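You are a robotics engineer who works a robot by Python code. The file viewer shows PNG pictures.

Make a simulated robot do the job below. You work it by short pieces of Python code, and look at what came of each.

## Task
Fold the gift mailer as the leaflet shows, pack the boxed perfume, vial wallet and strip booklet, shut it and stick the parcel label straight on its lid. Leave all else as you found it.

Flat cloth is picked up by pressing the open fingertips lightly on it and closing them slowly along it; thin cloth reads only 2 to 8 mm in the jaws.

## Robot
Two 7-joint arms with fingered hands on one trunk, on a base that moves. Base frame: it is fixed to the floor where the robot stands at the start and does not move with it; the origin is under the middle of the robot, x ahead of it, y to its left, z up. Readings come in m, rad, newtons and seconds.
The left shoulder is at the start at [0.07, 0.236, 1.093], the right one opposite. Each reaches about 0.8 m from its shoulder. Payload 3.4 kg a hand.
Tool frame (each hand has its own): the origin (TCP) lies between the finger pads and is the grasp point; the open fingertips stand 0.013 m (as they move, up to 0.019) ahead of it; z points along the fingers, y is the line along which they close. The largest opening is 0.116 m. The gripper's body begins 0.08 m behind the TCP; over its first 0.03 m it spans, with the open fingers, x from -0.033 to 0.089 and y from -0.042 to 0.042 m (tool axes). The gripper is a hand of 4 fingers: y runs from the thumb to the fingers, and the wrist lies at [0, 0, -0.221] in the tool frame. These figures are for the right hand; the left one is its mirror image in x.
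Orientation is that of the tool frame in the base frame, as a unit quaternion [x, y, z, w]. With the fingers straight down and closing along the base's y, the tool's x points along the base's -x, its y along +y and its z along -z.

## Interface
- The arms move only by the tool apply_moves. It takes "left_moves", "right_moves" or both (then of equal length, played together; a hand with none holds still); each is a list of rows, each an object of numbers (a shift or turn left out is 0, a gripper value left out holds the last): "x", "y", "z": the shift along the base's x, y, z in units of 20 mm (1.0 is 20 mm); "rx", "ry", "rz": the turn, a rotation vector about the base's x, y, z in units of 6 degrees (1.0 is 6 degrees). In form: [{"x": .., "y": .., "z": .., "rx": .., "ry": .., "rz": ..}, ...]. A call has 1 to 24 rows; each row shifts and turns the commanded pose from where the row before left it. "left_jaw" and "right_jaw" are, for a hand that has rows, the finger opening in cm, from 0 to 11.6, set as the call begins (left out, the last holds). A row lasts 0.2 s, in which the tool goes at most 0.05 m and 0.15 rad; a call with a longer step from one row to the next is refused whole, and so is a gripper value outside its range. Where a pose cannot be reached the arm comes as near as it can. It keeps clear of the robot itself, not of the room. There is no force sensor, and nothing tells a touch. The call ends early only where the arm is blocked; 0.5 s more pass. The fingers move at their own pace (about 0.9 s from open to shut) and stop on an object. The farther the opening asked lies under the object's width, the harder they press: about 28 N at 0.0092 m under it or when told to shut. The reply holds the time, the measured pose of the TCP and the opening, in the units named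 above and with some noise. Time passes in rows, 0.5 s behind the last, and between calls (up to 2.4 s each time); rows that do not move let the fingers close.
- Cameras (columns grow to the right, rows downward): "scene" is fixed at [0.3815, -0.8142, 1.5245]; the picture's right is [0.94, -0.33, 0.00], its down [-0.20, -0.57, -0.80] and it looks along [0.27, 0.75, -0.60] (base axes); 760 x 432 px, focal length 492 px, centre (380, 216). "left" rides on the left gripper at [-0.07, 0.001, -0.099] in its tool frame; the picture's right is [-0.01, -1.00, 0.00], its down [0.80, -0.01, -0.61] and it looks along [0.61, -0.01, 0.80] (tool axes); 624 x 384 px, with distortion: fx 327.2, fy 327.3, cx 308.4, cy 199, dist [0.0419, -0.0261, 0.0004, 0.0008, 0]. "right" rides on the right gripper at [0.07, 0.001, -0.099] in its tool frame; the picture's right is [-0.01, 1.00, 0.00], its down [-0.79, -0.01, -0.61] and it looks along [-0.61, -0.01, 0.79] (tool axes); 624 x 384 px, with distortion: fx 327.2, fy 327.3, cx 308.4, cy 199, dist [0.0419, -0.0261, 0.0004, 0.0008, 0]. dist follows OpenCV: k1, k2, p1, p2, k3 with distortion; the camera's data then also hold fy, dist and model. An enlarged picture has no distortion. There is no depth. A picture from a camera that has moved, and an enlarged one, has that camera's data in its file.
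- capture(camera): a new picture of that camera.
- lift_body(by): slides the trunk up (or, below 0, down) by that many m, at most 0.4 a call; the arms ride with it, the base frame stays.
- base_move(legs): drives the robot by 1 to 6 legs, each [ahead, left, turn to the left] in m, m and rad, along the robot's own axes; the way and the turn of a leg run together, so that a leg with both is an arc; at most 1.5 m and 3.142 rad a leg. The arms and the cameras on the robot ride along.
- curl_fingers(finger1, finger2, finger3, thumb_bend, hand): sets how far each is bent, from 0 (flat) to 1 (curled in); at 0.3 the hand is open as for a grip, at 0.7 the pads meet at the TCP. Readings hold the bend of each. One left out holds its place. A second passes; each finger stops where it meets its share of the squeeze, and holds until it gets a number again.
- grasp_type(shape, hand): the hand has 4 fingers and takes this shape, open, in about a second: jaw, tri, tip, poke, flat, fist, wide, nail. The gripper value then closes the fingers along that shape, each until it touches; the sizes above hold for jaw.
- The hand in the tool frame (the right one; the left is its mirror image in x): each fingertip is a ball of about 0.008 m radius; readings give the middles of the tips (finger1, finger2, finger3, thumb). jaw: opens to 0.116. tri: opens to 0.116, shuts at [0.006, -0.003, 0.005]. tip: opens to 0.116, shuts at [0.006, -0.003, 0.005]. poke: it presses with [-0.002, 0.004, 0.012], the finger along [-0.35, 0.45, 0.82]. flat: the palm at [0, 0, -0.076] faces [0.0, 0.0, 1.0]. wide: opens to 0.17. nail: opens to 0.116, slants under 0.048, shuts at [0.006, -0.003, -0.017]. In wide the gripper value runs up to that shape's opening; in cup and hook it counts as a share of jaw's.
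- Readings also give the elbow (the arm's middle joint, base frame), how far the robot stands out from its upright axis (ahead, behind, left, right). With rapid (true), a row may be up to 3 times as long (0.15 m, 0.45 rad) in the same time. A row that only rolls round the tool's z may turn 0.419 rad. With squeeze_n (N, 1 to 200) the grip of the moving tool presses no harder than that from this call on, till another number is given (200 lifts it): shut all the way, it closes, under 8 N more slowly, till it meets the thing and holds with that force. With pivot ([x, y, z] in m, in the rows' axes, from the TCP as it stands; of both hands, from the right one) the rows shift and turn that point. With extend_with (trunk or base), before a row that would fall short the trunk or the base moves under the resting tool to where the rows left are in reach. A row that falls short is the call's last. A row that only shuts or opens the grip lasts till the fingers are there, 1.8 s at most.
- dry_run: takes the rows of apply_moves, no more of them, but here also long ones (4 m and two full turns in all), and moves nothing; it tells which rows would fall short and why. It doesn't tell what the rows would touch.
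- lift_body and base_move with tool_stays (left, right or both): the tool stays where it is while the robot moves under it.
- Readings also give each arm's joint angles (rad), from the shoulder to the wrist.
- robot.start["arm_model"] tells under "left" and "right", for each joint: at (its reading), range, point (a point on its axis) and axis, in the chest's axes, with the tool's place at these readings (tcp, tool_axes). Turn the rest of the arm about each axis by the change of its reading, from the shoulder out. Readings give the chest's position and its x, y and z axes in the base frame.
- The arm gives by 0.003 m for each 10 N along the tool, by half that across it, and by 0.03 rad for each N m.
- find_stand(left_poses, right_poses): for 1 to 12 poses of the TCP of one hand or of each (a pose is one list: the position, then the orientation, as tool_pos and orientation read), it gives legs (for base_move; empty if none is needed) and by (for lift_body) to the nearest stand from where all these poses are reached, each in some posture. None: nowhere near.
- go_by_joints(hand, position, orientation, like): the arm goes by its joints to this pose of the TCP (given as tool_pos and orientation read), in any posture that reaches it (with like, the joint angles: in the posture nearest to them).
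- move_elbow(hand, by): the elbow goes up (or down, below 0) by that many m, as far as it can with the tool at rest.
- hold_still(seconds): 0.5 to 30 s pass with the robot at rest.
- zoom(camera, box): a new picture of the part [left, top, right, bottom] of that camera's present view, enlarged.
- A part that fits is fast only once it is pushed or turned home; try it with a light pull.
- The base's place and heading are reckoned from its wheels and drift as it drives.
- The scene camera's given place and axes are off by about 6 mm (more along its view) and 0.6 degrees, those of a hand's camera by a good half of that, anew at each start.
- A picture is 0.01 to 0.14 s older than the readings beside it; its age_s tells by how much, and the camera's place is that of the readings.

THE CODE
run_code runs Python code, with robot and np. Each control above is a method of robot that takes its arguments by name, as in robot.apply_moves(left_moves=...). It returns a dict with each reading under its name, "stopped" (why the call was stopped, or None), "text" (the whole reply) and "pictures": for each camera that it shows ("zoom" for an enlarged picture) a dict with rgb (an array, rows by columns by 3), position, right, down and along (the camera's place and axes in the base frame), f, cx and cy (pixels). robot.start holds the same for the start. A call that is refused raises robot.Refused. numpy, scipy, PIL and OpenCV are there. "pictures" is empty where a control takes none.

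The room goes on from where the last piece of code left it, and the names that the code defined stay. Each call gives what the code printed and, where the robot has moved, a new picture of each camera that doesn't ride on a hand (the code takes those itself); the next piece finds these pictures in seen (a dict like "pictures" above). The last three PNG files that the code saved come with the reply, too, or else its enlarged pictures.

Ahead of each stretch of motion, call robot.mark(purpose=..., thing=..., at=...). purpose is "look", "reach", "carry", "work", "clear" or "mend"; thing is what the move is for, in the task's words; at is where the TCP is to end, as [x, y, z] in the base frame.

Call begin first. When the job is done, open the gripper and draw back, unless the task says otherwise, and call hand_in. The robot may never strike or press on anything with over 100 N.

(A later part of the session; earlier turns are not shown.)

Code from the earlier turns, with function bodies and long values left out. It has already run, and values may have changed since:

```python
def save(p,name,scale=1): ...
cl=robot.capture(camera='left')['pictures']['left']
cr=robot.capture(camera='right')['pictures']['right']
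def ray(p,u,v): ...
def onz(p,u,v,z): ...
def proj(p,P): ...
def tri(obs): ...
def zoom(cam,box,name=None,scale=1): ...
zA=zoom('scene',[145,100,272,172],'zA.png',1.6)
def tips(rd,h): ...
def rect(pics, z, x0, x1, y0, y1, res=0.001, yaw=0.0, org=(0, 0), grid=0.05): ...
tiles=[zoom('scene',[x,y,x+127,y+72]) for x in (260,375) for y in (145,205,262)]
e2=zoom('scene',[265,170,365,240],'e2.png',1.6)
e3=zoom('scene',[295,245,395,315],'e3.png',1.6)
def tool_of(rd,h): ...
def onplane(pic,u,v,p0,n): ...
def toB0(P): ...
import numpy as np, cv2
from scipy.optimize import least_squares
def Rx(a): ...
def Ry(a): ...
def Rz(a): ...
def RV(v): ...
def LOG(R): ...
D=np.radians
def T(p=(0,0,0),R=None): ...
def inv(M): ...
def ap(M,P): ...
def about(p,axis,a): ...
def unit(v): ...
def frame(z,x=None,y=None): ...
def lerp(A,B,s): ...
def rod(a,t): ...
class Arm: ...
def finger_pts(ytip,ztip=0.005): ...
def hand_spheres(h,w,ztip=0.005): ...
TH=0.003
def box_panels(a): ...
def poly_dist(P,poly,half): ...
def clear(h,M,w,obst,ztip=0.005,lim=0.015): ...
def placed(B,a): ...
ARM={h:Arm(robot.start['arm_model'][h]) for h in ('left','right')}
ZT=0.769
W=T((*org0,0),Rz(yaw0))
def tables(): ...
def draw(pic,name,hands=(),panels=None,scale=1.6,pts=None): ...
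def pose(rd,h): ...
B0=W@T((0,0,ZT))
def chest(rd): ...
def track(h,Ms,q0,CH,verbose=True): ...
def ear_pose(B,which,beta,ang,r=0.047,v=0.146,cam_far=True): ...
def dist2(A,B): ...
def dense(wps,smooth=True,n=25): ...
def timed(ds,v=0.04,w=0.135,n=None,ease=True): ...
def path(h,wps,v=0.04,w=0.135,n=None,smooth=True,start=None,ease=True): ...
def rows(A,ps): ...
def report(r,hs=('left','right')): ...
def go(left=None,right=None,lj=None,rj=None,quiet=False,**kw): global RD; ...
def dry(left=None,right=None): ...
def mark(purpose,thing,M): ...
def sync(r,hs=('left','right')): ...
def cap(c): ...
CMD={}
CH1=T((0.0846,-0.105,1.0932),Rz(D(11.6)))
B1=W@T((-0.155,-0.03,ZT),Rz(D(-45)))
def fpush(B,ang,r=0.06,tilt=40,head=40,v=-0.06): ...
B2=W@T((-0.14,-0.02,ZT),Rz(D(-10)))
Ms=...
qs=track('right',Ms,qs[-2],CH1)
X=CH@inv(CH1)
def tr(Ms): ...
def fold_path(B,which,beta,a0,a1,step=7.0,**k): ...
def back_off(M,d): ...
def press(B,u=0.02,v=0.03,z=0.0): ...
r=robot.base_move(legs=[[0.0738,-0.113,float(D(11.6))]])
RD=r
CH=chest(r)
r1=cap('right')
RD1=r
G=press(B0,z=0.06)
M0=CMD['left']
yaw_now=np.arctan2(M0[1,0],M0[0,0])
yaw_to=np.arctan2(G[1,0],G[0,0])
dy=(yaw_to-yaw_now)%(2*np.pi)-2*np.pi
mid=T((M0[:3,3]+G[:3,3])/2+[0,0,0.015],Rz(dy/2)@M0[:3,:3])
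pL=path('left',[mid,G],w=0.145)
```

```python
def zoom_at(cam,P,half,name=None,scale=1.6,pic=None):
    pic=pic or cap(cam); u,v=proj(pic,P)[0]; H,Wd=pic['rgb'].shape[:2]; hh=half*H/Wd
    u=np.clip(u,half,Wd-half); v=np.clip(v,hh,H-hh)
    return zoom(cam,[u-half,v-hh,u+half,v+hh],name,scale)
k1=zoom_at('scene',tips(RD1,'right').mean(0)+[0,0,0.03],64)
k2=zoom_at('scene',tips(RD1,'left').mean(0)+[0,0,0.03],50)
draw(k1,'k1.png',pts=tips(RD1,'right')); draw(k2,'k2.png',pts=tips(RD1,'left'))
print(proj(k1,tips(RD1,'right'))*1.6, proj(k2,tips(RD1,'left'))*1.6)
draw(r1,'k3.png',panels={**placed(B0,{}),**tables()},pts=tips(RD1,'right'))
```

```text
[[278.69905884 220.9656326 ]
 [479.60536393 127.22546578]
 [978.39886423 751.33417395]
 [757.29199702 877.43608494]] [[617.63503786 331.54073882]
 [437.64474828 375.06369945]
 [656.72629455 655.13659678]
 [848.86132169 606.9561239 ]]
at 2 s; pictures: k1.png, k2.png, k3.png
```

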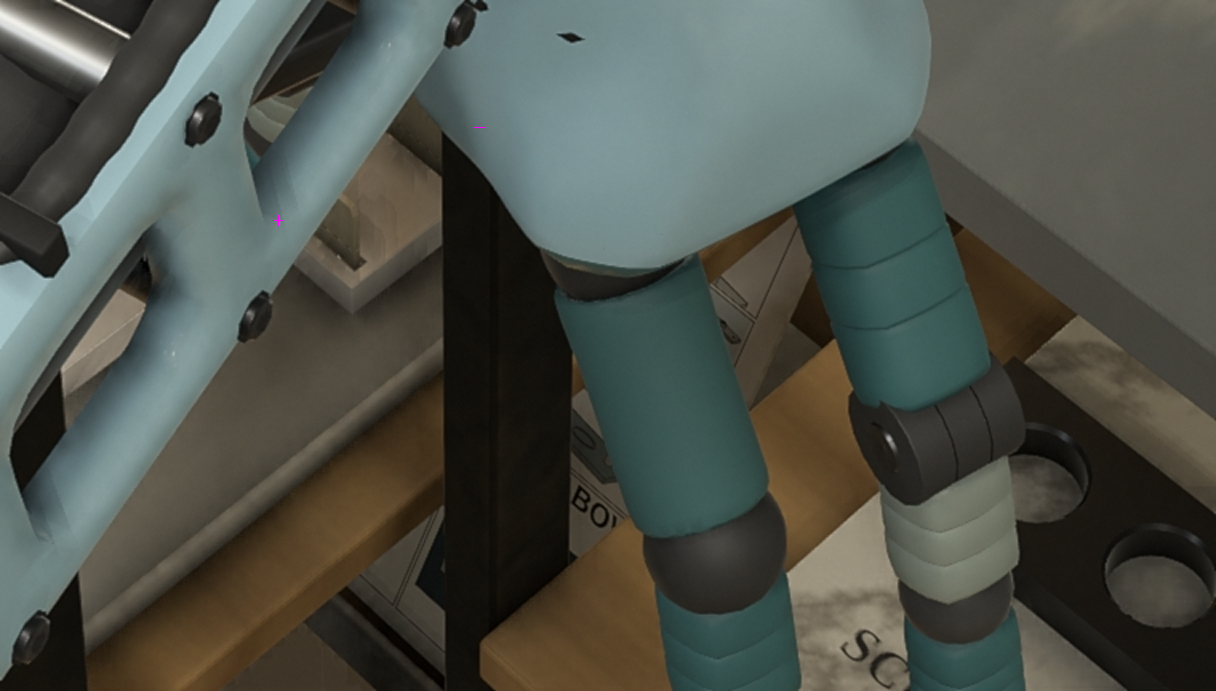

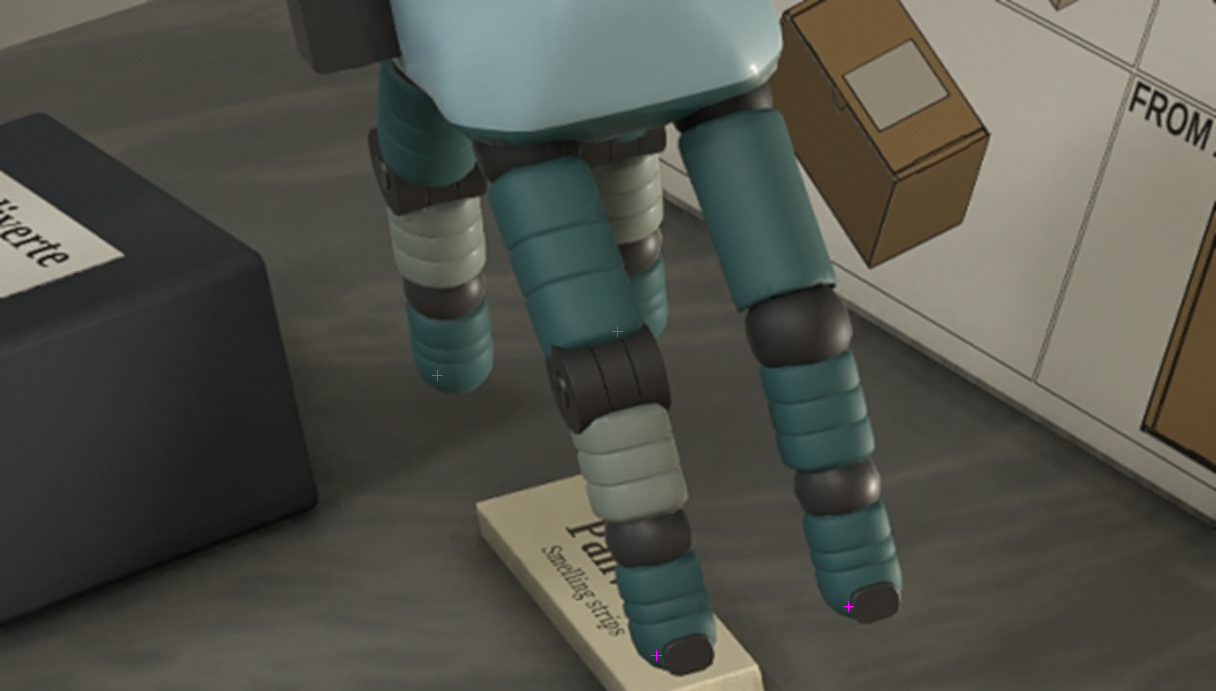

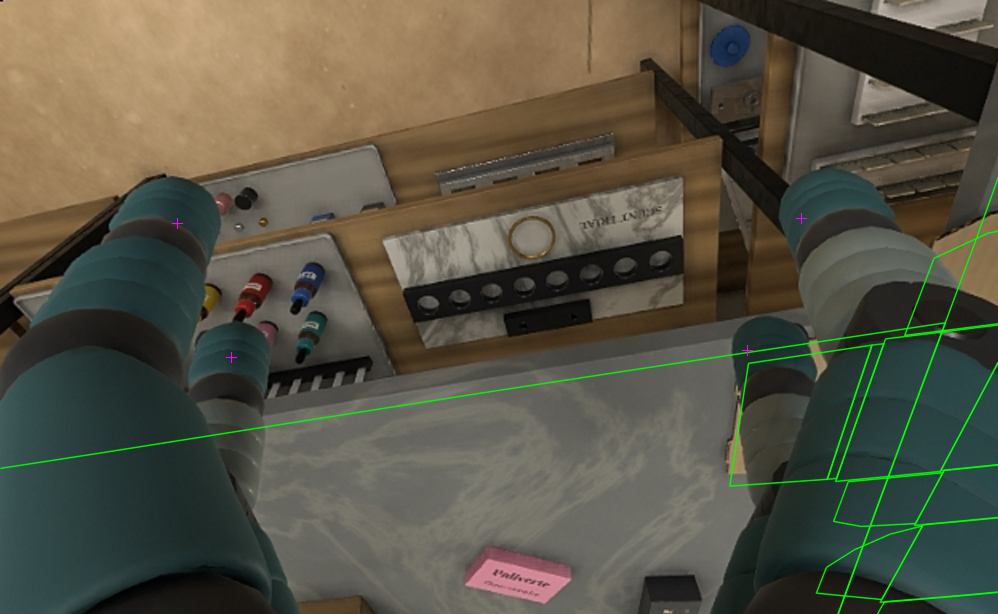

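```python
k1b=zoom_at('scene',tips(RD1,'right')[2:].mean(0)+[0,0,0.015],50)
r1z=zoom('right',[250,300,470,384]); l1z=zoom('left',[0,0,624,384])
GR=back_off(ear_pose(B2,'front',D(35),0),0.085)
pR=path('right',[GR],n=len(pL))
print(len(pR)); dry(left=pL,right=pR)
for M in pR[::4]+[pR[-1]]: print(clear('right',M,0.116,{**tables(),**placed(B0,{})},lim=0.03),end=' ')
mark('reach','gift mailer blank',pL[-1])
r=go(left=pL,right=pR,lj=0.08,rj=0.04)
RD2=r; l2=cap('left'); r2=cap('right')
draw(l2,'k2.png',panels={**placed(B0,{}),**tables()},pts=tips(RD2,'left'))
draw(r2,'k3.png',panels={**placed(B0,{}),**tables()},pts=tips(RD2,'right'))
draw(k1b,'k1.png',pts=tips(RD1,'right'))
```

```text
22
DRY: right hand would fall short: row 19, 20, 21, 22 (row 19: joint 3, 5 at its end (1 is at the shoulder); short by 0.013 m and 0.07 rad; another posture of the arm reaches the last pose; with extend_with the robot looks for a place from which the rows are in reach)
left fingertips at the last pose, as now bent (base frame): [[0.651, 0.021, 0.84], [0.686, 0.035, 0.84], [0.638, 0.158, 0.84], [0.602, 0.144, 0.84]]
right fingertips at the last pose, as now bent (base frame): [[0.376, -0.248, 0.835], [0.411, -0.264, 0.835], [0.411, -0.263, 0.703], [0.376, -0.248, 0.703]]
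[] [] [] [] [] [] [] left pos [0.6199 0.1094 0.8635] err mm [-25.3  19.3  18.5] deg [-0.2 -0.  21. ] w 0.0793 q [ 1.42  0.33 -1.33  1.17  1.36 -1.68 -0.23]
right pos [ 0.4164 -0.2893  0.799 ] err mm [ 24.5 -28.6  28.5] deg [-15.6   1.6   4.8] w 0.0398 q [ 1.68  2.13 -2.55  2.17  2.83 -0.75 -2.33]
t 6.9 stopped None chest z 1.0919
at 7 s; pictures: scene, k2.png, k3.png, k1.png
```

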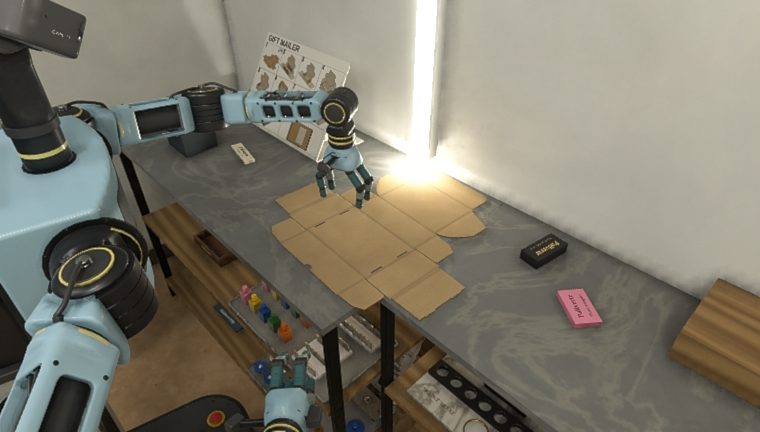

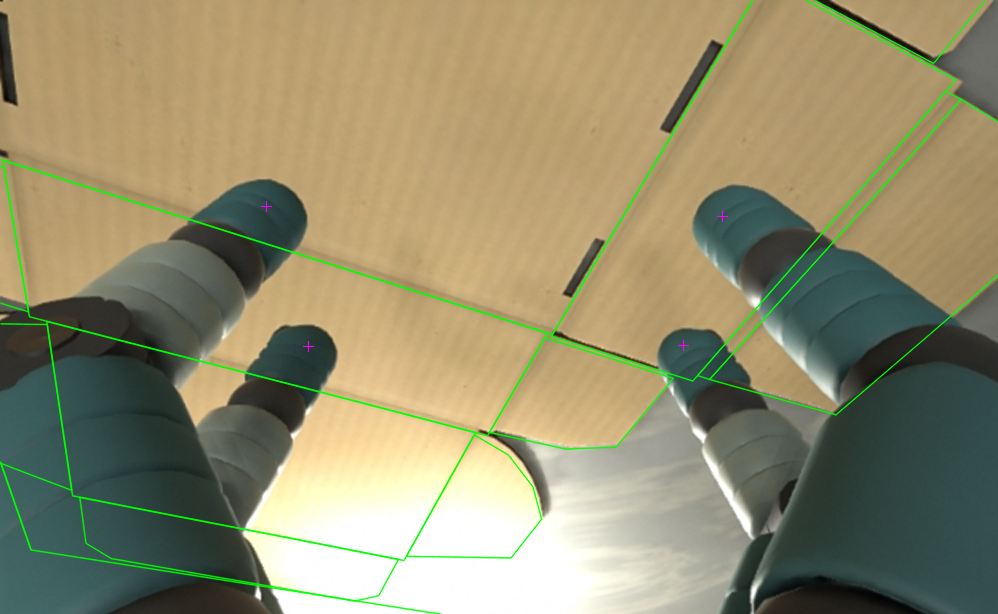

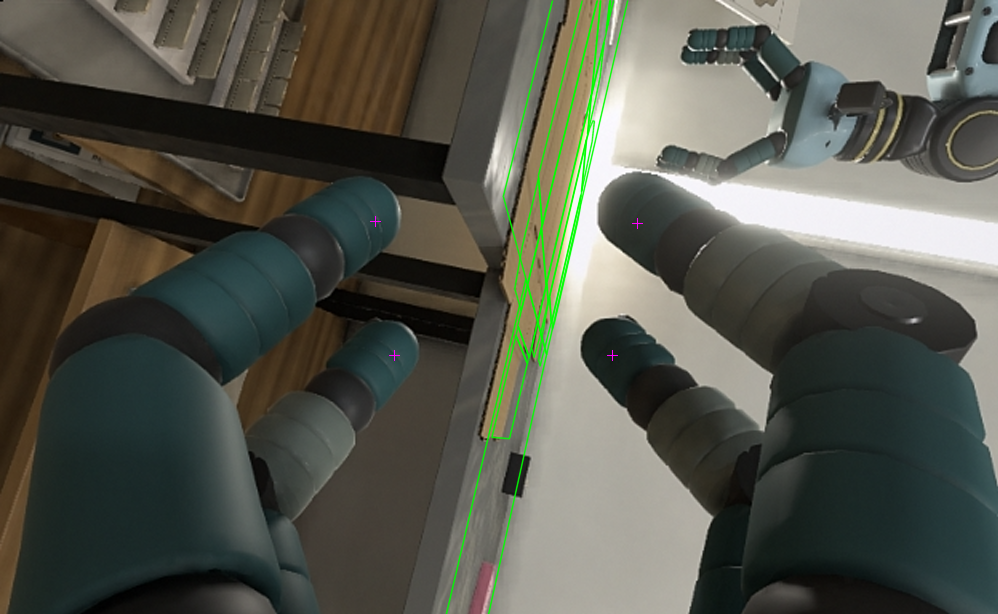

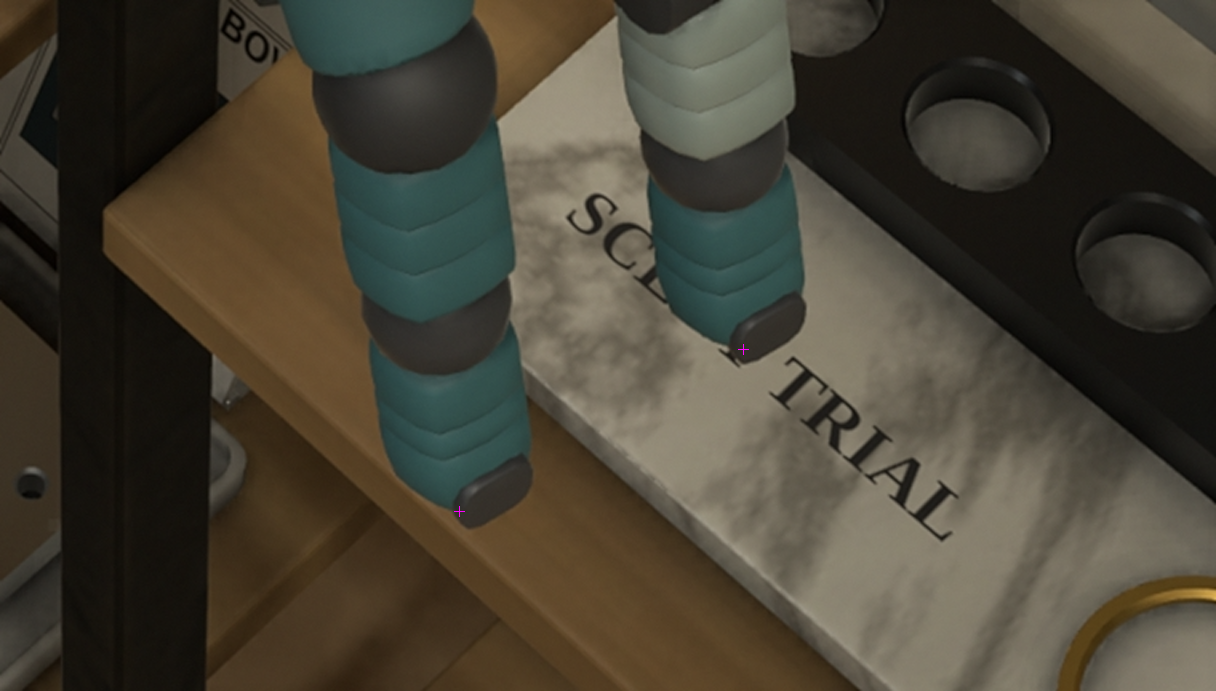

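```python
print(r['text'])
k4=zoom('right',[400,0,624,138],'k4.png',1.9)
k5=zoom_at('scene',tips(RD2,'left').mean(0)+[0,0,0.04],70,'k5.png')
k6=zoom_at('scene',tips(RD2,'right').mean(0),70,'k6.png')
s2=cap('scene')
```

```text
clock: 6.9
left_tool_pos: [0.6199, 0.1094, 0.8635]
left_orientation: [0.932, 0.363, 0.0, 0.002]
left_width: 0.0793
left_shape: jaw
left_bend: [0.42, 0.42, 0.42, 0.43]
left_fingertips: [[-0.0194, 0.0484, 0.0049], [0.0193, 0.0474, 0.005], [0.0186, -0.0485, 0.0056], [-0.0187, -0.0475, 0.0036]]
left_joint angles: [1.415, 0.33, -1.333, 1.169, 1.363, -1.679, -0.23]
left_elbow: [0.353, 0.257, 1.0568]
right_tool_pos: [0.4164, -0.2893, 0.799]
right_orientation: [0.103, 0.787, 0.595, 0.123]
right_width: 0.0398
right_shape: jaw
right_bend: [0.56, 0.56, 0.56, 0.56]
right_fingertips: [[0.0182, 0.0286, 0.0047], [-0.0193, 0.0281, 0.0047], [-0.0185, -0.028, 0.0042], [0.0193, -0.0275, 0.0046]]
right_joint angles: [1.677, 2.129, -2.548, 2.169, 2.834, -0.747, -2.332]
right_elbow: [0.136, -0.5832, 1.0548]
right hand out of reach, approached as far as the arm can: row 19 (row 19: joint 3, 5 at its end (1 is at the shoulder); short by 0.014 m and 0.087 rad)
left joints allow a turn about the tool's z of: [2.793, -3.316]
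right joints allow a turn about the tool's z of: [5.236, -0.698]
trunk travel left (down, up): [-0.6, 0.34]
robot x, y, heading: [0.0902, -0.104, 0.212]
stands out: [0.626, 0.263, 0.37, 0.547]
chest position: [0.0899, -0.1057, 1.0919]
chest axes: [[0.9773, 0.2119, -0.0018], [-0.2119, 0.9773, 0.001], [0.002, -0.0006, 1.0]]
at 7 s; pictures: k4.png, k5.png, k6.png
```

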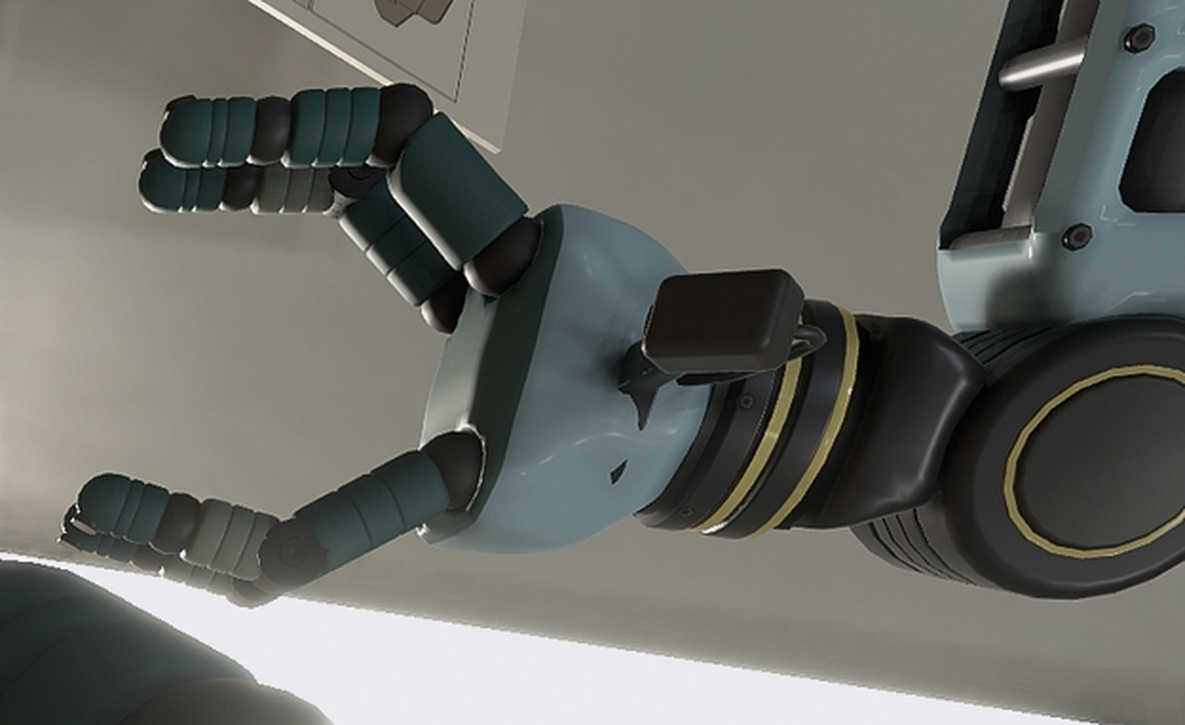

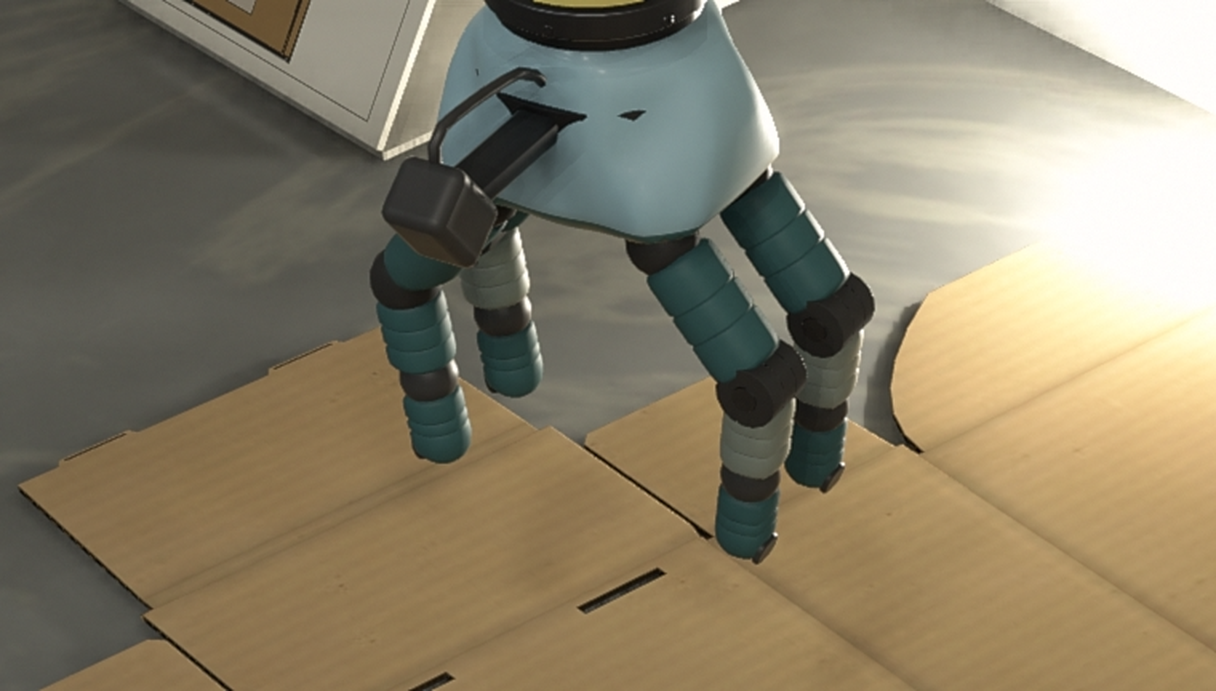

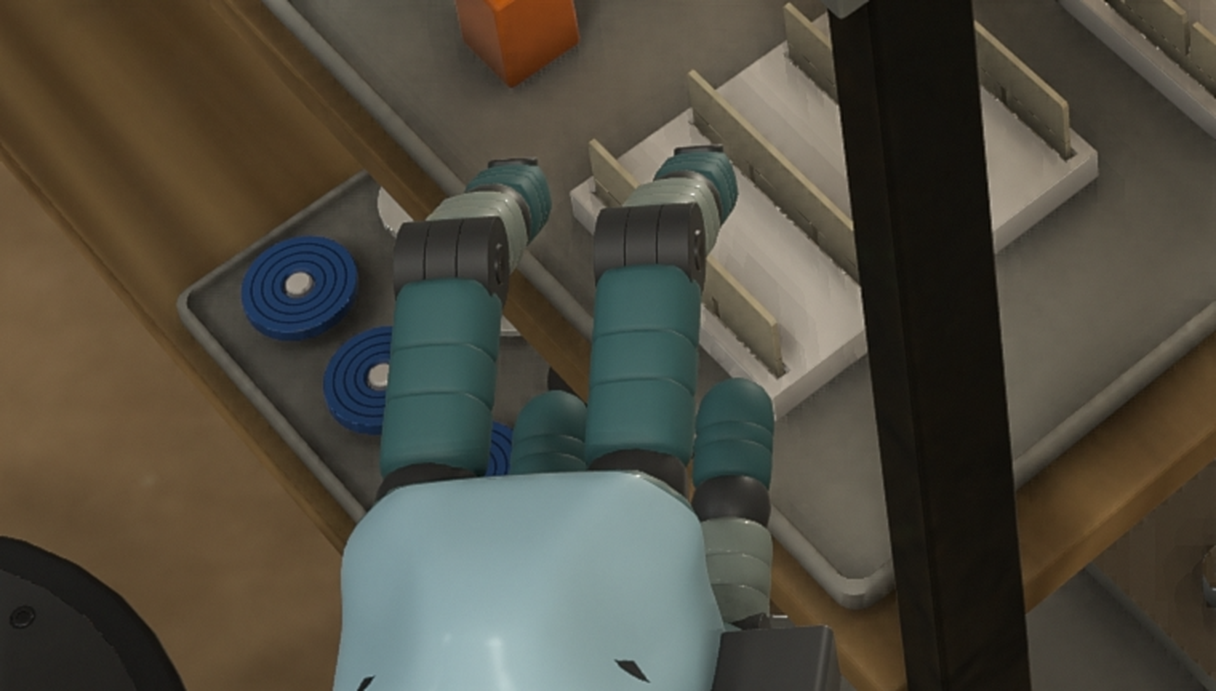

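```python
ML=pose(RD2,'left'); MR=pose(RD2,'right')
def inplane(pic,M,x,uvs,sc):
    return [np.round(ap(inv(M),onplane(pic,u/sc,v/sc,ap(M,[x,0,0]),M[:3,0])),4).tolist() for u,v in uvs]
print(inplane(k4,ML,-0.019,[(195,132),(268,130),(400,120),(500,255)],1.9))
print(inplane(k4,ML,-0.019,[(112,507),(178,522),(292,552),(450,468)],1.9))
print(inplane(r2,MR,0.019,[(362,214),(302,258),(135,380)],1.6))
print(inplane(r2,MR,0.019,[(637,212),(702,256),(880,345)],1.6))
print(inplane(r2,MR,-0.019,[(387,350),(342,397)],1.6),inplane(r2,MR,-0.019,[(612,348),(660,395)],1.6))
for h,pic,rd in (('left',l2,RD2),('right',r2,RD2),('left',cl,robot.start),('right',cr,robot.start)):
    M=pose(rd,h); print(h,np.round(ap(inv(M),pic['position']),4),np.round(M[:3,:3].T@pic['along'],4),np.round(M[:3,:3].T@pic['right'],4))
la=zoom('left',[330,0,624,230],'la.png',1.8); lb=zoom('left',[0,0,200,130],'lb.png',1.6); lc=zoom('left',[270,180,440,340],'lc.png',1.6)
```

```text
[[-0.019, -0.0532, 0.0032], [-0.019, -0.0557, -0.0151], [-0.019, -0.0617, -0.047], [-0.019, -0.0319, -0.0793]]
[[-0.019, 0.0449, 0.0025], [-0.019, 0.0462, -0.0155], [-0.019, 0.0495, -0.0465], [-0.019, 0.0223, -0.0805]]
[[0.019, -0.0312, 0.0087], [0.019, -0.039, -0.01], [0.019, -0.0527, -0.0432]]
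[[0.019, 0.0292, 0.0086], [0.019, 0.0373, -0.0103], [0.019, 0.0553, -0.0366]]
[[-0.019, -0.0305, 0.007], [-0.019, -0.0383, -0.0099]] [[-0.019, 0.0284, 0.0072], [-0.019, 0.0365, -0.0097]]
left [-0.0686  0.0008 -0.0975] [ 0.6074 -0.0043  0.7945] [-0.0092 -1.      0.0016]
right [ 0.0707 -0.0018 -0.0972] [-0.6067 -0.0053  0.795 ] [-8.200e-03  9.999e-01  4.000e-04]
left [-0.0704  0.0009 -0.0973] [ 0.6049 -0.0028  0.7962] [-5.9e-03 -1.0e+00  9.0e-04]
right [ 0.0698  0.0012 -0.0966] [-0.6077 -0.0047  0.7942] [-8.9e-03  1.0e+00 -9.0e-04]
at 7 s; pictures: la.png, lb.png, lc.png
```

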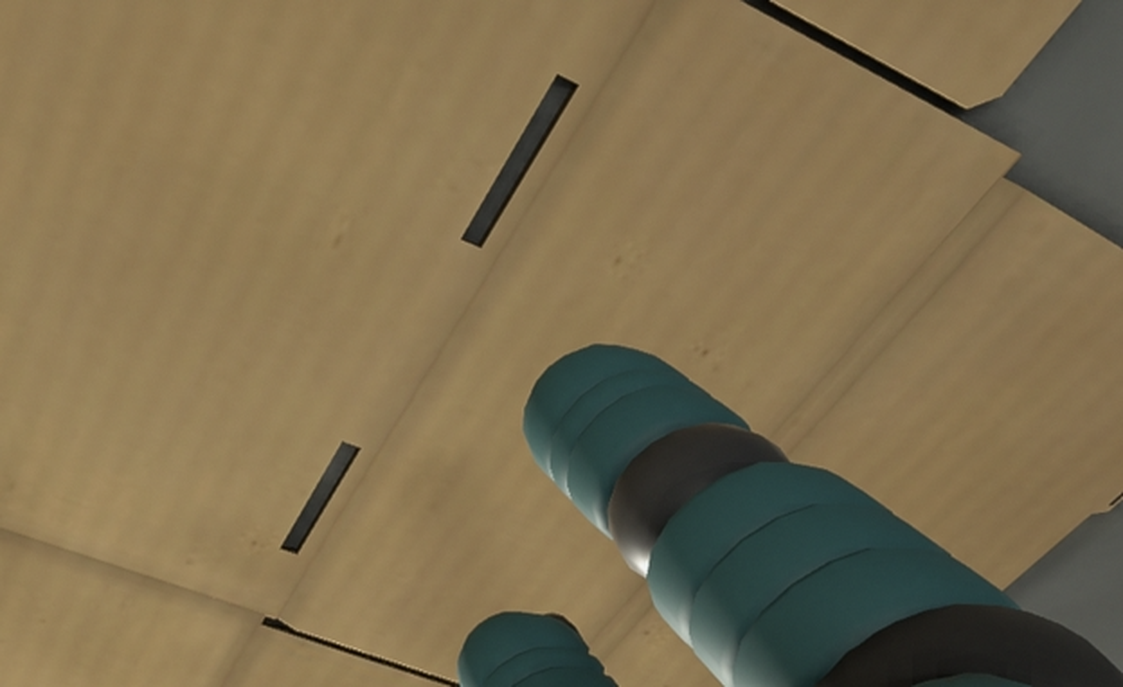

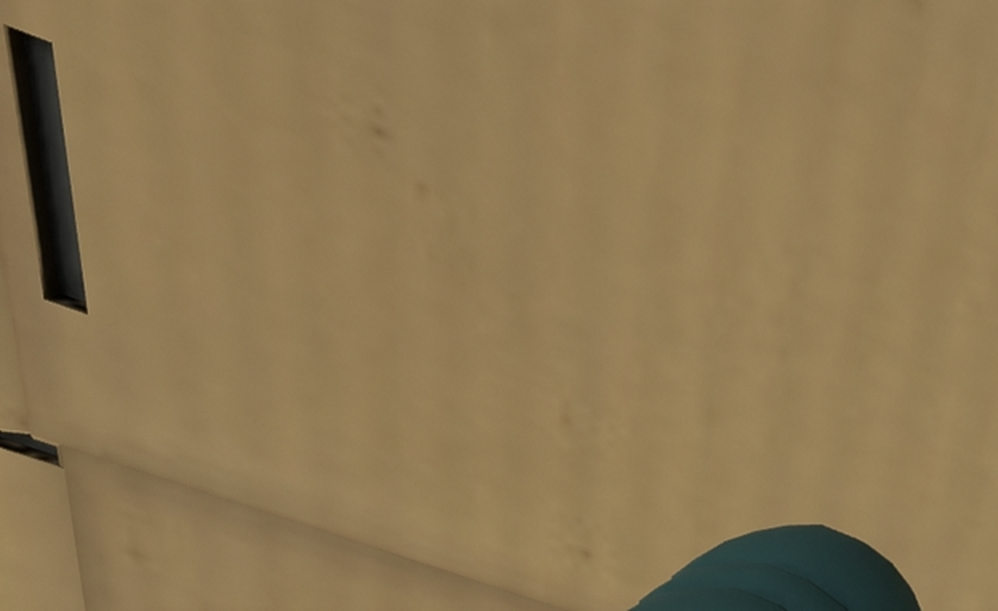

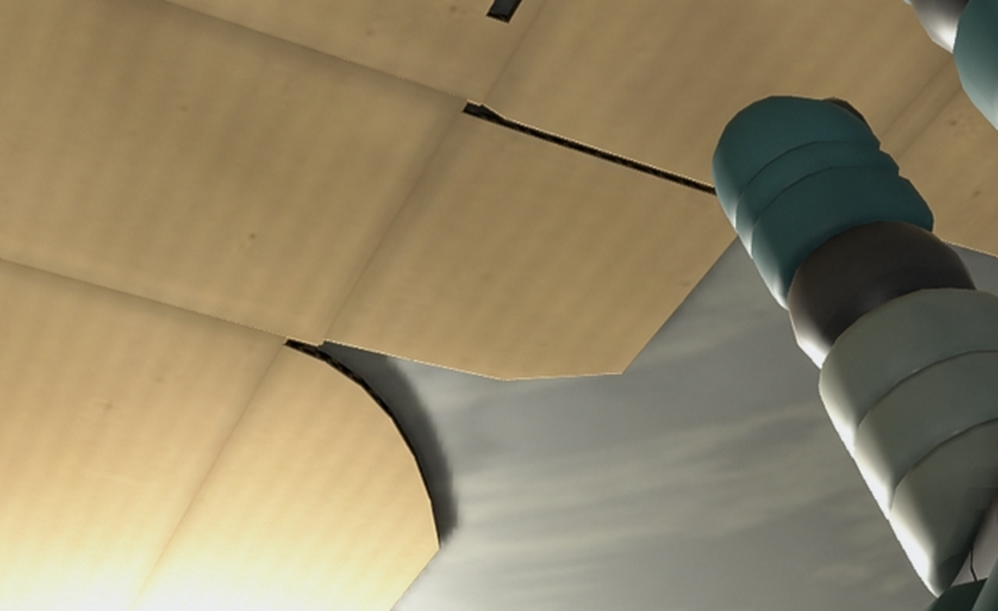

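```python
lib3=r'''
def finger_pts(ytip,ztip=0.005):
    J1=np.array([0.027,-0.08]); E=np.array([ytip,ztip]); l1,l2=0.044,0.0515
    d=E-J1; L=np.linalg.norm(d)
    if L>=l1+l2: J2=J1+d*l1/(l1+l2)
    else:
        a=(l1*l1-l2*l2+L*L)/(2*L); h=np.sqrt(max(l1*l1-a*a,0)); n=np.array([d[1],-d[0]])/L; J2=J1+d*a/L+n*h
    return J1,J2,J2+(E-J2)*0.61,E
def hand_spheres(h,w,ztip=0.005):
    S=[];N=[]; m=1 if h=='right' else -1
    J=finger_pts(w/2+0.008,ztip)
    for sx in (1,-1):
        for sy in (1,-1):
            for k,(r0,r1,n) in enumerate([(0.0115,0.0105,6),(0.0095,0.009,4),(0.0085,0.008,3)]):
                for t in np.linspace(0,1,n+1)[(0 if k==0 else 1):]:
                    p=J[k]*(1-t)+J[k+1]*t; S.append([sx*0.019,sy*p[0],p[1],r0*(1-t)+r1*t]); N.append('f%+d%+d_%d'%(sx,sy,k))
    for x in (-0.02,0,0.02):
        for y in (-0.028,0,0.028):
            for z in (-0.092,-0.11,-0.125): S.append([x,y,z,0.015]); N.append('body')
    for z in (-0.15,-0.17,-0.19): S.append([0,0,z,0.034]); N.append('neck')
    S.append([0,0,-0.221,0.05]); N.append('wrist')
    for y in (-0.012,0.012):
        for z in (-0.108,-0.12): S.append([-m*0.038,y,z,0.013]); N.append('pod')
    for x,z,r in [(0.076,-0.108,0.015),(0.06,-0.112,0.01),(0.045,-0.118,0.01)]: S.append([m*x,0,z,r]); N.append('cam')
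    return np.array(S),N
def camR(p): return np.stack([p['right'],p['down'],p['along']],1)
def corr(p,c):
    q=dict(p); R=camR(p); q['position']=np.array(p['position'])+R@c[:3]; R2=R@RV(c[3:6])
    q['right'],q['down'],q['along']=R2[:,0],R2[:,1],R2[:,2]; return q
def go(left=None,right=None,lj=None,rj=None,quiet=False,check=True,**kw):
    global RD
    P={'left':left,'right':right}; hs=[h for h in P if P[h] is not None]; N=max(len(P[h]) for h in hs)
    for h in hs: P[h]=list(P[h])+[P[h][-1]]*(N-len(P[h]))
    if check:
        k=int(np.ceil(N/24)); t=robot.dry_run(**{h+'_moves':rows(CMD[h],P[h][::-1][::k][::-1]) for h in hs})['text']
        if not t.startswith('every row is in reach'): raise RuntimeError('not moved; dry run says: '+t[:500])
    nc=int(np.ceil(N/24)); per=int(np.ceil(N/nc))
    for i in range(0,N,per):
        a=dict(kw)
        for h in hs: a[h+'_moves']=rows(CMD[h],P[h][i:i+per])
        if i==0:
            if lj is not None: a['left_jaw']=lj*100
            if rj is not None: a['right_jaw']=rj*100
        r=robot.apply_moves(**a); RD=r
        for h in hs: CMD[h]=P[h][i:i+per][-1]
        extra=[l for l in r['text'].split('\n') if l.split(':')[0] not in r and not l.startswith(('left joints allow','right joints allow'))]
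        if extra: print('NOTE',extra)
        if r['stopped'] or 'out of reach' in r['text']:
            report(r,hs); sync(r,hs); raise RuntimeError('stopped: %s'%r['stopped'])
    if not quiet: report(r,hs)
    return r
'''
open('lib3.py','w').write(lib3); exec(lib3)
sync(RD2)
def mean(*a): return np.mean(a,0)
OBS=[ # camera, picture, scale, feature, pixel, taken before the base move
('left',la,1.8,'sFL',mean((557,74),(578,85),(481,247),(461,238)),0),('left',la,1.8,'sBL',mean((343,441),(360,447),(297,553),(280,548)),0),
('left',la,1.8,'oFL',(1021,154),0),('left',lb,1.6,'sBR',mean((4,24),(52,42),(88,315),(44,298)),0),
('left',lc,1.6,'e1',(507,380),0),('left',lc,1.6,'e2',(623,373),0),
('scene',e2,1.6,'sFL',mean((601,561),(700,512),(710,518),(610,568)),0),('scene',e2,1.6,'sBL',mean((848,437),(942,392),(952,398),(857,445)),0),
('scene',e2,1.6,'oFL',(352,446),0),('scene',e2,1.6,'e1',(1104,189),0),('scene',e2,1.6,'e2',(1011,169),0),
('scene',e3,1.6,'sBR',mean((1116,119),(1212,62),(1224,70),(1128,128)),0),('scene',e3,1.6,'sFR',mean((860,272),(964,210),(975,220),(872,282)),0),
('left',cl,1.6,'f1',(768,8),1),('left',cl,1.6,'f2',(826,15),1),('scene',e2,1.6,'f1',(181,557),0),('scene',e2,1.6,'f2',(187,625),0),
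('right',r1,1.6,'iBR',(729,474),0),('scene',tiles[5],1.6,'iBR',(863,248),0),
('right',r2,1.6,'iBR',(510,438),0)]
OBS=OBS[:-1]
TIP=[(k1b,1.6,tips(RD1,'right')[3],(459,445),0),(k1b,1.6,tips(RD1,'right')[2],(735,282),0),
(k2,1.6,tips(RD1,'left')[2],(671,630),0),(k2,1.6,tips(RD1,'left')[3],(860,578),0),(k2,1.6,tips(RD1,'left')[1],(453,353),0),
(zA,1.6,tips(robot.start,'left')[2],(838,501),1),(zA,1.6,tips(robot.start,'left')[3],(994,477),1),
(k5,1.6,tips(RD2,'left')[0],(744,531),0),(k5,1.6,tips(RD2,'left')[1],(815,461),0),(k5,1.6,tips(RD2,'left')[2],(513,369),0),(k5,1.6,tips(RD2,'left')[3],(441,434),0),
(k6,1.6,tips(RD2,'right')[2],(735,414),0),(k6,1.6,tips(RD2,'right')[3],(551,428),0)]
def moved(p,M):
    q=dict(p); q['position']=ap(M,p['position'])
    for k in ('right','down','along'): q[k]=M[:3,:3]@p[k]
    return q
def ba(OBS,TIP,ztouch=None):
    names=sorted({o[3] for o in OBS}); ci={'scene':0,'left':6,'right':12}
    x0=np.zeros(22+2*len(names)); x0[21]=0.772
    for i,n in enumerate(names):
        o=[o for o in OBS if o[3]==n][0]; x0[22+2*i:24+2*i]=onz(o[1],*(np.array(o[4])/o[2]),0.772)[:2]
    def f(x):
        O=T((x[18],x[19],0),Rz(x[20])); res=[]
        for c,p,s,n,uv,old in OBS:
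            q=corr(p,x[ci[c]:ci[c]+6]); q=moved(q,O) if old else q
            i=names.index(n); P=np.r_[x[22+2*i:24+2*i],x[21]]; d=np.linalg.norm(P-q['position'])
            res+=list((proj(q,P)[0]-np.array(uv)/s)/p['f']*d/(0.0005 if c=='scene' else 0.0012))
        for p,s,P,uv,old in TIP:
            q=corr(p,x[:6]); P=ap(O,P) if old else P; d=np.linalg.norm(P-q['position'])
            res+=list((proj(q,P)[0]-np.array(uv)/s)/p['f']*d/0.0012)
        res+=list(x[:6]/[.005,.005,.008,.008,.008,.008])+list(x[6:12]/[.0025,.0025,.004,.005,.005,.005])+list(x[12:18]/[.0025,.0025,.004,.005,.005,.005])+list(x[18:21]/[.003,.003,.004])
        if ztouch: res.append((x[21]-ztouch)/0.0005)
        return np.array(res)
    s=least_squares(f,x0,x_scale=0.001); C=np.linalg.inv(s.jac.T@s.jac); x=s.x
    print('rms',np.sqrt(np.mean(s.fun**2)),'max',np.abs(s.fun).max(),'z',x[21],'+-',np.sqrt(C[21,21]))
    for c in ci: print(c,np.round(x[ci[c]:ci[c]+3]*1000,1),np.round(np.degrees(x[ci[c]+3:ci[c]+6]),2))
    print('odo',np.round(x[18:21],4))
    return {c:x[ci[c]:ci[c]+6] for c in ci},{n:np.r_[x[22+2*i:24+2*i],x[21]] for i,n in enumerate(names)}
CAL,FE=ba(OBS,TIP)
c=np.mean([FE[k] for k in ('sFL','sBL','sFR','sBR')],0); dv=FE['sFL']+FE['sBL']-FE['sFR']-FE['sBR']
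print(c,np.degrees(np.arctan2(dv[1],dv[0]))-90,np.linalg.norm(dv)/2,np.linalg.norm(FE['sFL']-FE['sBL']))
```

```text
rms 0.44028038017708343 max 1.32511223045227 z 0.7634110207158076 +- 0.0009223113891479649
scene [ 3.4  5.4 -4.2] [-0.06 -0.26  0.15]
left [-1.  -2.   3.6] [ 0.11  0.07 -0.09]
right [-1.6  1.3  0.8] [-0.12 -0.17  0.1 ]
odo [-0.0021  0.0011  0.0012]
[0.63549177 0.05581492 0.76341102] 21.385541824774947 0.21813845215555452 0.07822922976416334
at 7 s; pictures: none, as the robot has not moved
```

```python
ZT=0.7605; SC=1.009
_bp=box_panels
def box_panels(a):
    out={}
    for k,(M,P) in _bp(a).items():
        M=M.copy(); Z=T((0,0,TH/2)); t=M[:3,3]-[0,0,TH/2]; M[:3,3]=t*SC+[0,0,TH/2]; out[k]=(M,[(x*SC,y*SC) for x,y in P])
    return out
HU,HV=0.074*SC,0.111*SC
B0=T((0.6355,0.0558,ZT),Rz(D(21.4))); W=T((0.6355,0.0558,0),Rz(D(21.4)))
def tables():
    return {'table':(W@T((0,0,ZT-0.01)),[(-0.2288,-0.165),(0.382,-0.138),(0.334,0.984),(-0.278,0.957)],0.01),
            'table2':(W@T((0,0,ZT-0.01)),[(-0.082,-0.158),(-0.04,-1.2),(0.429,-1.2),(0.382,-0.138)],0.01)}
def C(p,c=None):
    if c is None: c='scene' if abs(p['position'][2]-1.5245)<0.002 else None
    return corr(p,CAL[c])
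def ear_pose(B,which,beta,ang,r=0.047,v=0.147,cam_far=True):
    s=-1 if which=='front' else 1
    d=np.array([-s*np.sin(beta),np.cos(beta),0]); x=np.array([s*np.cos(beta),np.sin(beta),0])*(1 if cam_far else -1)
    G=T((s*(HU+r),-v,TH/2),frame(d,x=x))@T((0,0,-0.005))
    return B@about((s*HU,0,TH/2),(0,-s,0),D(ang))@G
B1=W@T((-0.157,-0.03,ZT),Rz(D(-45))); B2=W@T((-0.14,-0.02,ZT),Rz(D(-10)))
def selfmotion(h,M,q0,CH,n=14,step=0.15):
    A=ARM[h]; Mc=inv(CH)@M
    for sg in (1,-1):
        q=np.array(q0,float); prev=None
        for k in range(n):
            F,P,Ax=A.fk(q,True); J=np.vstack([np.cross(Ax,F[:3,3]-P).T,Ax.T]); nv=np.linalg.svd(J)[2][-1]
            if prev is None: nv*=sg*np.sign(nv[2])
            elif nv@prev<0: nv=-nv
            prev=nv; q,e,a=A.ik(Mc,q+nv*step*2,it=15,pref=0); F,P,Ax=A.fk(q,True)
            mg=np.minimum(q-A.rng[:,0],A.rng[:,1]-q)
            print(sg,np.round(q,2),'%.3f'%e,np.round(ap(CH,P[3]),3),'mg %.2f'%mg.min())
            if mg.min()<1e-3: break
CH=chest(RD)
selfmotion('right',CMD['right'],RD['right_joint angles'],CH)
for a in (0,60,90,120,130,135): print(a,clear('right',ear_pose(B2,'front',D(35),a),0.003,{**tables(),**{k:v for k,v in placed(B2,{'front':a}).items() if k!='feR'}}))
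```

```text
1 [ 1.66  2.11 -2.54  2.17  2.86 -0.74 -2.35] 0.000 [ 0.137 -0.586  1.057] mg 0.00
-1 [ 1.79  2.22 -2.57  2.17  2.67 -0.79 -2.19] 0.007 [ 0.114 -0.575  1.036] mg 0.00
0 []
60 []
90 []
120 [('outR', 'f-1+1_2', 13)]
130 [('table', 'f-1+1_2', 12), ('outR', 'f-1+1_0', 6), ('spR', 'f-1+1_0', 6), ('inR', 'f-1+1_0', 7)]
135 [('table', 'f-1+1_2', 9), ('outR', 'f-1+1_0', 0), ('spR', 'f-1+1_0', 0), ('inR', 'f-1+1_0', 2)]
at 7 s; pictures: none, as the robot has not moved
```

```python
def sols(h,M,CH,n=60,seed=0):
    A=ARM[h]; rs=np.random.RandomState(seed); out=[]
    for k in range(n):
        q,e,a=A.ik(inv(CH)@M,rs.uniform(A.rng[:,0],A.rng[:,1])*0.85,it=80)
        if e<1e-3 and a<0.01 and not any(np.abs(q-o).max()<0.5 for o in out): out.append(q)
    return out
GR=back_off(ear_pose(B2,'front',D(35),0),0.07)
seq=[GR,ear_pose(B2,'front',D(35),0)]+fold_path(B2,'front',D(35),0,130,step=10)
for q in sols('right',GR,CH):
    F,P,A=ARM['right'].fk(q,True); print('SOL',np.round(q,2),'elbow',np.round(P[3],2))
    qq=q; s=''
    for M in seq:
        qq,e,a=ARM['right'].ik(inv(CH)@M,qq,it=25,pref=0.02); mg=np.minimum(qq-ARM['right'].rng[:,0],ARM['right'].rng[:,1]-qq); s+=' %.2f'%mg.min() if e<0.002 else ' X'
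    print('   ',s,np.round(qq,2))
# can the present posture simply go on?
for dx,beta in ((0,35),(0,25),(0,15),(0.03,35)):
    G=ear_pose(T((dx,0,0))@B2,'front',D(beta),0); dry(right=path('right',[back_off(G,0.05),G]))
```

```text
SOL [-0.86  0.14  0.4   1.97 -1.04  1.3   1.18] elbow [-0.12 -0.29 -0.2 ]
     0.29 0.37 0.32 0.29 0.22 0.17 0.16 0.00 0.00 0.00 0.00 0.00 X X X [ 1.85  0.75 -2.57  1.56  0.11  1.15  3.  ]
SOL [ 0.3   1.47 -1.68  1.97  0.73  1.07 -0.17] elbow [ 0.08 -0.51 -0.05]
     0.55 0.51 0.39 0.29 0.22 0.17 0.16 0.18 0.14 0.00 0.00 0.00 X X X [ 1.85  0.75 -2.57  1.56  0.11  1.15  3.  ]
SOL [-0.79 -0.    0.49  1.97  1.98 -1.43 -1.89] elbow [-0.11 -0.25 -0.21]
     0.36 0.39 0.37 0.29 0.22 0.17 0.16 0.18 0.23 0.31 0.41 0.53 0.54 0.47 0.40 [ 0.43  0.79 -0.56  1.54  1.99 -1.61  0.77]
SOL [-0.77  1.38 -0.51  1.97  0.54  0.97 -0.02] elbow [ 0.04 -0.5  -0.06]
     0.53 0.51 0.39 0.29 0.22 0.17 0.16 0.18 0.23 0.31 0.27 0.16 0.09 0.03 X [-1.15  2.57  0.24  1.55  0.4   1.2   2.95]
SOL [ 0.25  1.47 -1.62  1.97 -2.42 -1.06  2.98] elbow [ 0.08 -0.51 -0.05]
     0.02 0.10 0.00 0.00 0.00 0.00 0.00 X X X X X X X X [-0.6   2.57 -0.14  2.21 -1.84 -0.62  3.  ]
SOL [-0.26  1.46 -1.09  1.97  0.66  1.03 -0.12] elbow [ 0.07 -0.5  -0.06]
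     0.55 0.51 0.39 0.29 0.22 0.17 0.16 0.18 0.23 0.31 0.31 0.18 0.10 0.03 X [-1.15  2.57  0.24  1.55  0.4   1.2   2.95]
SOL [ 2.72  1.7   2.24  1.97  0.63  1.02 -0.1 ] elbow [ 0.06 -0.5  -0.06]
     0.24 0.15 0.16 0.16 0.14 0.11 0.03 0.00 X X X X X X X [ 2.97  2.09  2.57  1.81 -0.92  1.38  3.  ]
DRY: right hand would fall short: row 1, 2, 3, 4, 5 (row 1: joint 3, 5 at its end (1 is at the shoulder); short by 0.012 m and 0.07 rad; another posture of the arm reaches the last pose; with extend_with the robot looks for a place from which the rows are in reach)
right fingertips at the last pose, as now bent (base frame): [[0.406, -0.174, 0.79], [0.441, -0.189, 0.79], [0.441, -0.189, 0.734], [0.406, -0.174, 0.734]]
DRY: right hand would fall short: row 1, 2, 3, 4, 5 (row 1: joint 3, 5 at its end (1 is at the shoulder); short by 0.01 m and 0.07 rad; another posture of the arm reaches the last pose; with extend_with the robot looks for a place from which the rows are in reach)
right fingertips at the last pose, as now bent (base frame): [[0.405, -0.177, 0.79], [0.442, -0.186, 0.79], [0.442, -0.186, 0.734], [0.405, -0.177, 0.734]]
DRY: right hand would fall short: row 1, 2, 3, 4, 5, 6 (row 1: joint 3, 5 at its end (1 is at the shoulder); short by 0.006 m and 0.052 rad; another posture of the arm reaches the last pose; with extend_with the robot looks for a place from which the rows are in reach)
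right fingertips at the last pose, as now bent (base frame): [[0.404, -0.18, 0.79], [0.442, -0.183, 0.79], [0.442, -0.183, 0.734], [0.404, -0.18, 0.734]]
DRY: right hand would fall short: row 1, 2, 3, 4, 5 (row 1: joint 3, 5 at its end (1 is at the shoulder); short by 0.011 m and 0.07 rad; another posture of the arm reaches the last pose; with extend_with the robot looks for a place from which the rows are in reach)
right fingertips at the last pose, as now bent (base frame): [[0.436, -0.174, 0.79], [0.471, -0.189, 0.79], [0.471, -0.189, 0.734], [0.436, -0.174, 0.734]]
at 7 s; pictures: scene
```

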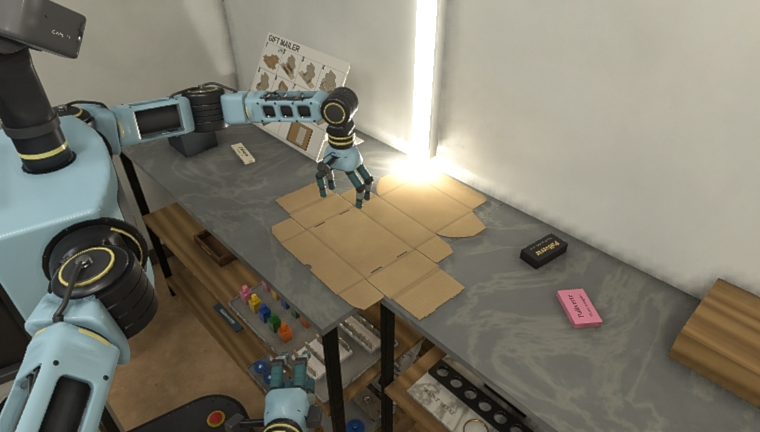

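```python
A=ARM['right']; qn=np.array(RD['right_joint angles'])
GR=back_off(ear_pose(B2,'front',D(35),0),0.085)
q,e,a=A.ik(inv(CH)@GR,[-0.79,0,0.49,1.97,1.98,-1.43,-1.89],pref=0); prev=None; cands=[]
for k in range(12):
    F,P,Ax=A.fk(q,True); J=np.vstack([np.cross(Ax,F[:3,3]-P).T,Ax.T]); nv=np.linalg.svd(J)[2][-1]
    nv*= np.sign(nv[1]) if prev is None else np.sign(nv@prev); prev=nv
    Ms=[CH@A.fk(qn+(q-qn)*s) for s in np.linspace(0,1,21)]
    dev=max(np.linalg.norm(M[:3,3]-lerp(Ms[0],Ms[-1],s)[:3,3]) for M,s in zip(Ms,np.linspace(0,1,21)))
    cl_=min([x[2] for M in Ms for x in clear('right',M,0.04,{**tables(),**placed(B0,{})},lim=0.3)])
    print(np.round(q,2),np.round(P[3],2),'dev %.3f'%dev,'zmin %.3f'%min(M[2,3] for M in Ms),'clear',cl_, np.round(Ms[10][:3,3],3)); cands.append(q)
    q,e,a=A.ik(inv(CH)@GR,q+nv*0.22,it=15,pref=0)
```

```text
[-0.81  0.01  0.52  1.95  2.01 -1.46 -1.9 ] [-0.11 -0.25 -0.21] dev 0.240 zmin 0.762 clear 34 [ 0.344 -0.101  0.851]
[-0.87  0.13  0.45  1.95  2.11 -1.35 -1.96] [-0.12 -0.28 -0.19] dev 0.225 zmin 0.762 clear 35 [ 0.344 -0.111  0.836]
[-0.92  0.25  0.38  1.95  2.22 -1.25 -2.03] [-0.12 -0.31 -0.18] dev 0.210 zmin 0.762 clear 35 [ 0.346 -0.123  0.823]
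[-0.97  0.37  0.32  1.95  2.34 -1.16 -2.11] [-0.12 -0.34 -0.17] dev 0.194 zmin 0.762 clear 40 [ 0.349 -0.136  0.811]
[-1.01  0.48  0.27  1.95  2.47 -1.09 -2.2 ] [-0.12 -0.37 -0.15] dev 0.177 zmin 0.762 clear 46 [ 0.352 -0.151  0.8  ]
[-1.04  0.6   0.21  1.95  2.6  -1.03 -2.3 ] [-0.11 -0.39 -0.14] dev 0.161 zmin 0.762 clear 49 [ 0.356 -0.166  0.792]
[-1.07  0.71  0.17  1.95  2.74 -0.98 -2.41] [-0.1  -0.42 -0.12] dev 0.144 zmin 0.762 clear 55 [ 0.36  -0.181  0.785]
[-1.08  0.8   0.12  1.95  2.86 -0.95 -2.51] [-0.08 -0.43 -0.11] dev 0.129 zmin 0.762 clear 61 [ 0.364 -0.195  0.781]
[-1.08  0.8   0.12  1.95  2.86 -0.95 -2.51] [-0.08 -0.43 -0.11] dev 0.129 zmin 0.762 clear 61 [ 0.364 -0.195  0.781]
[-1.08  0.8   0.12  1.95  2.86 -0.95 -2.51] [-0.08 -0.43 -0.11] dev 0.129 zmin 0.762 clear 61 [ 0.364 -0.195  0.781]
[-1.08  0.8   0.12  1.95  2.86 -0.95 -2.51] [-0.08 -0.43 -0.11] dev 0.129 zmin 0.762 clear 61 [ 0.364 -0.195  0.781]
[-1.08  0.8   0.12  1.95  2.86 -0.95 -2.51] [-0.08 -0.43 -0.11] dev 0.129 zmin 0.762 clear 61 [ 0.364 -0.195  0.781]
at 7 s; pictures: none, as the robot has not moved
```

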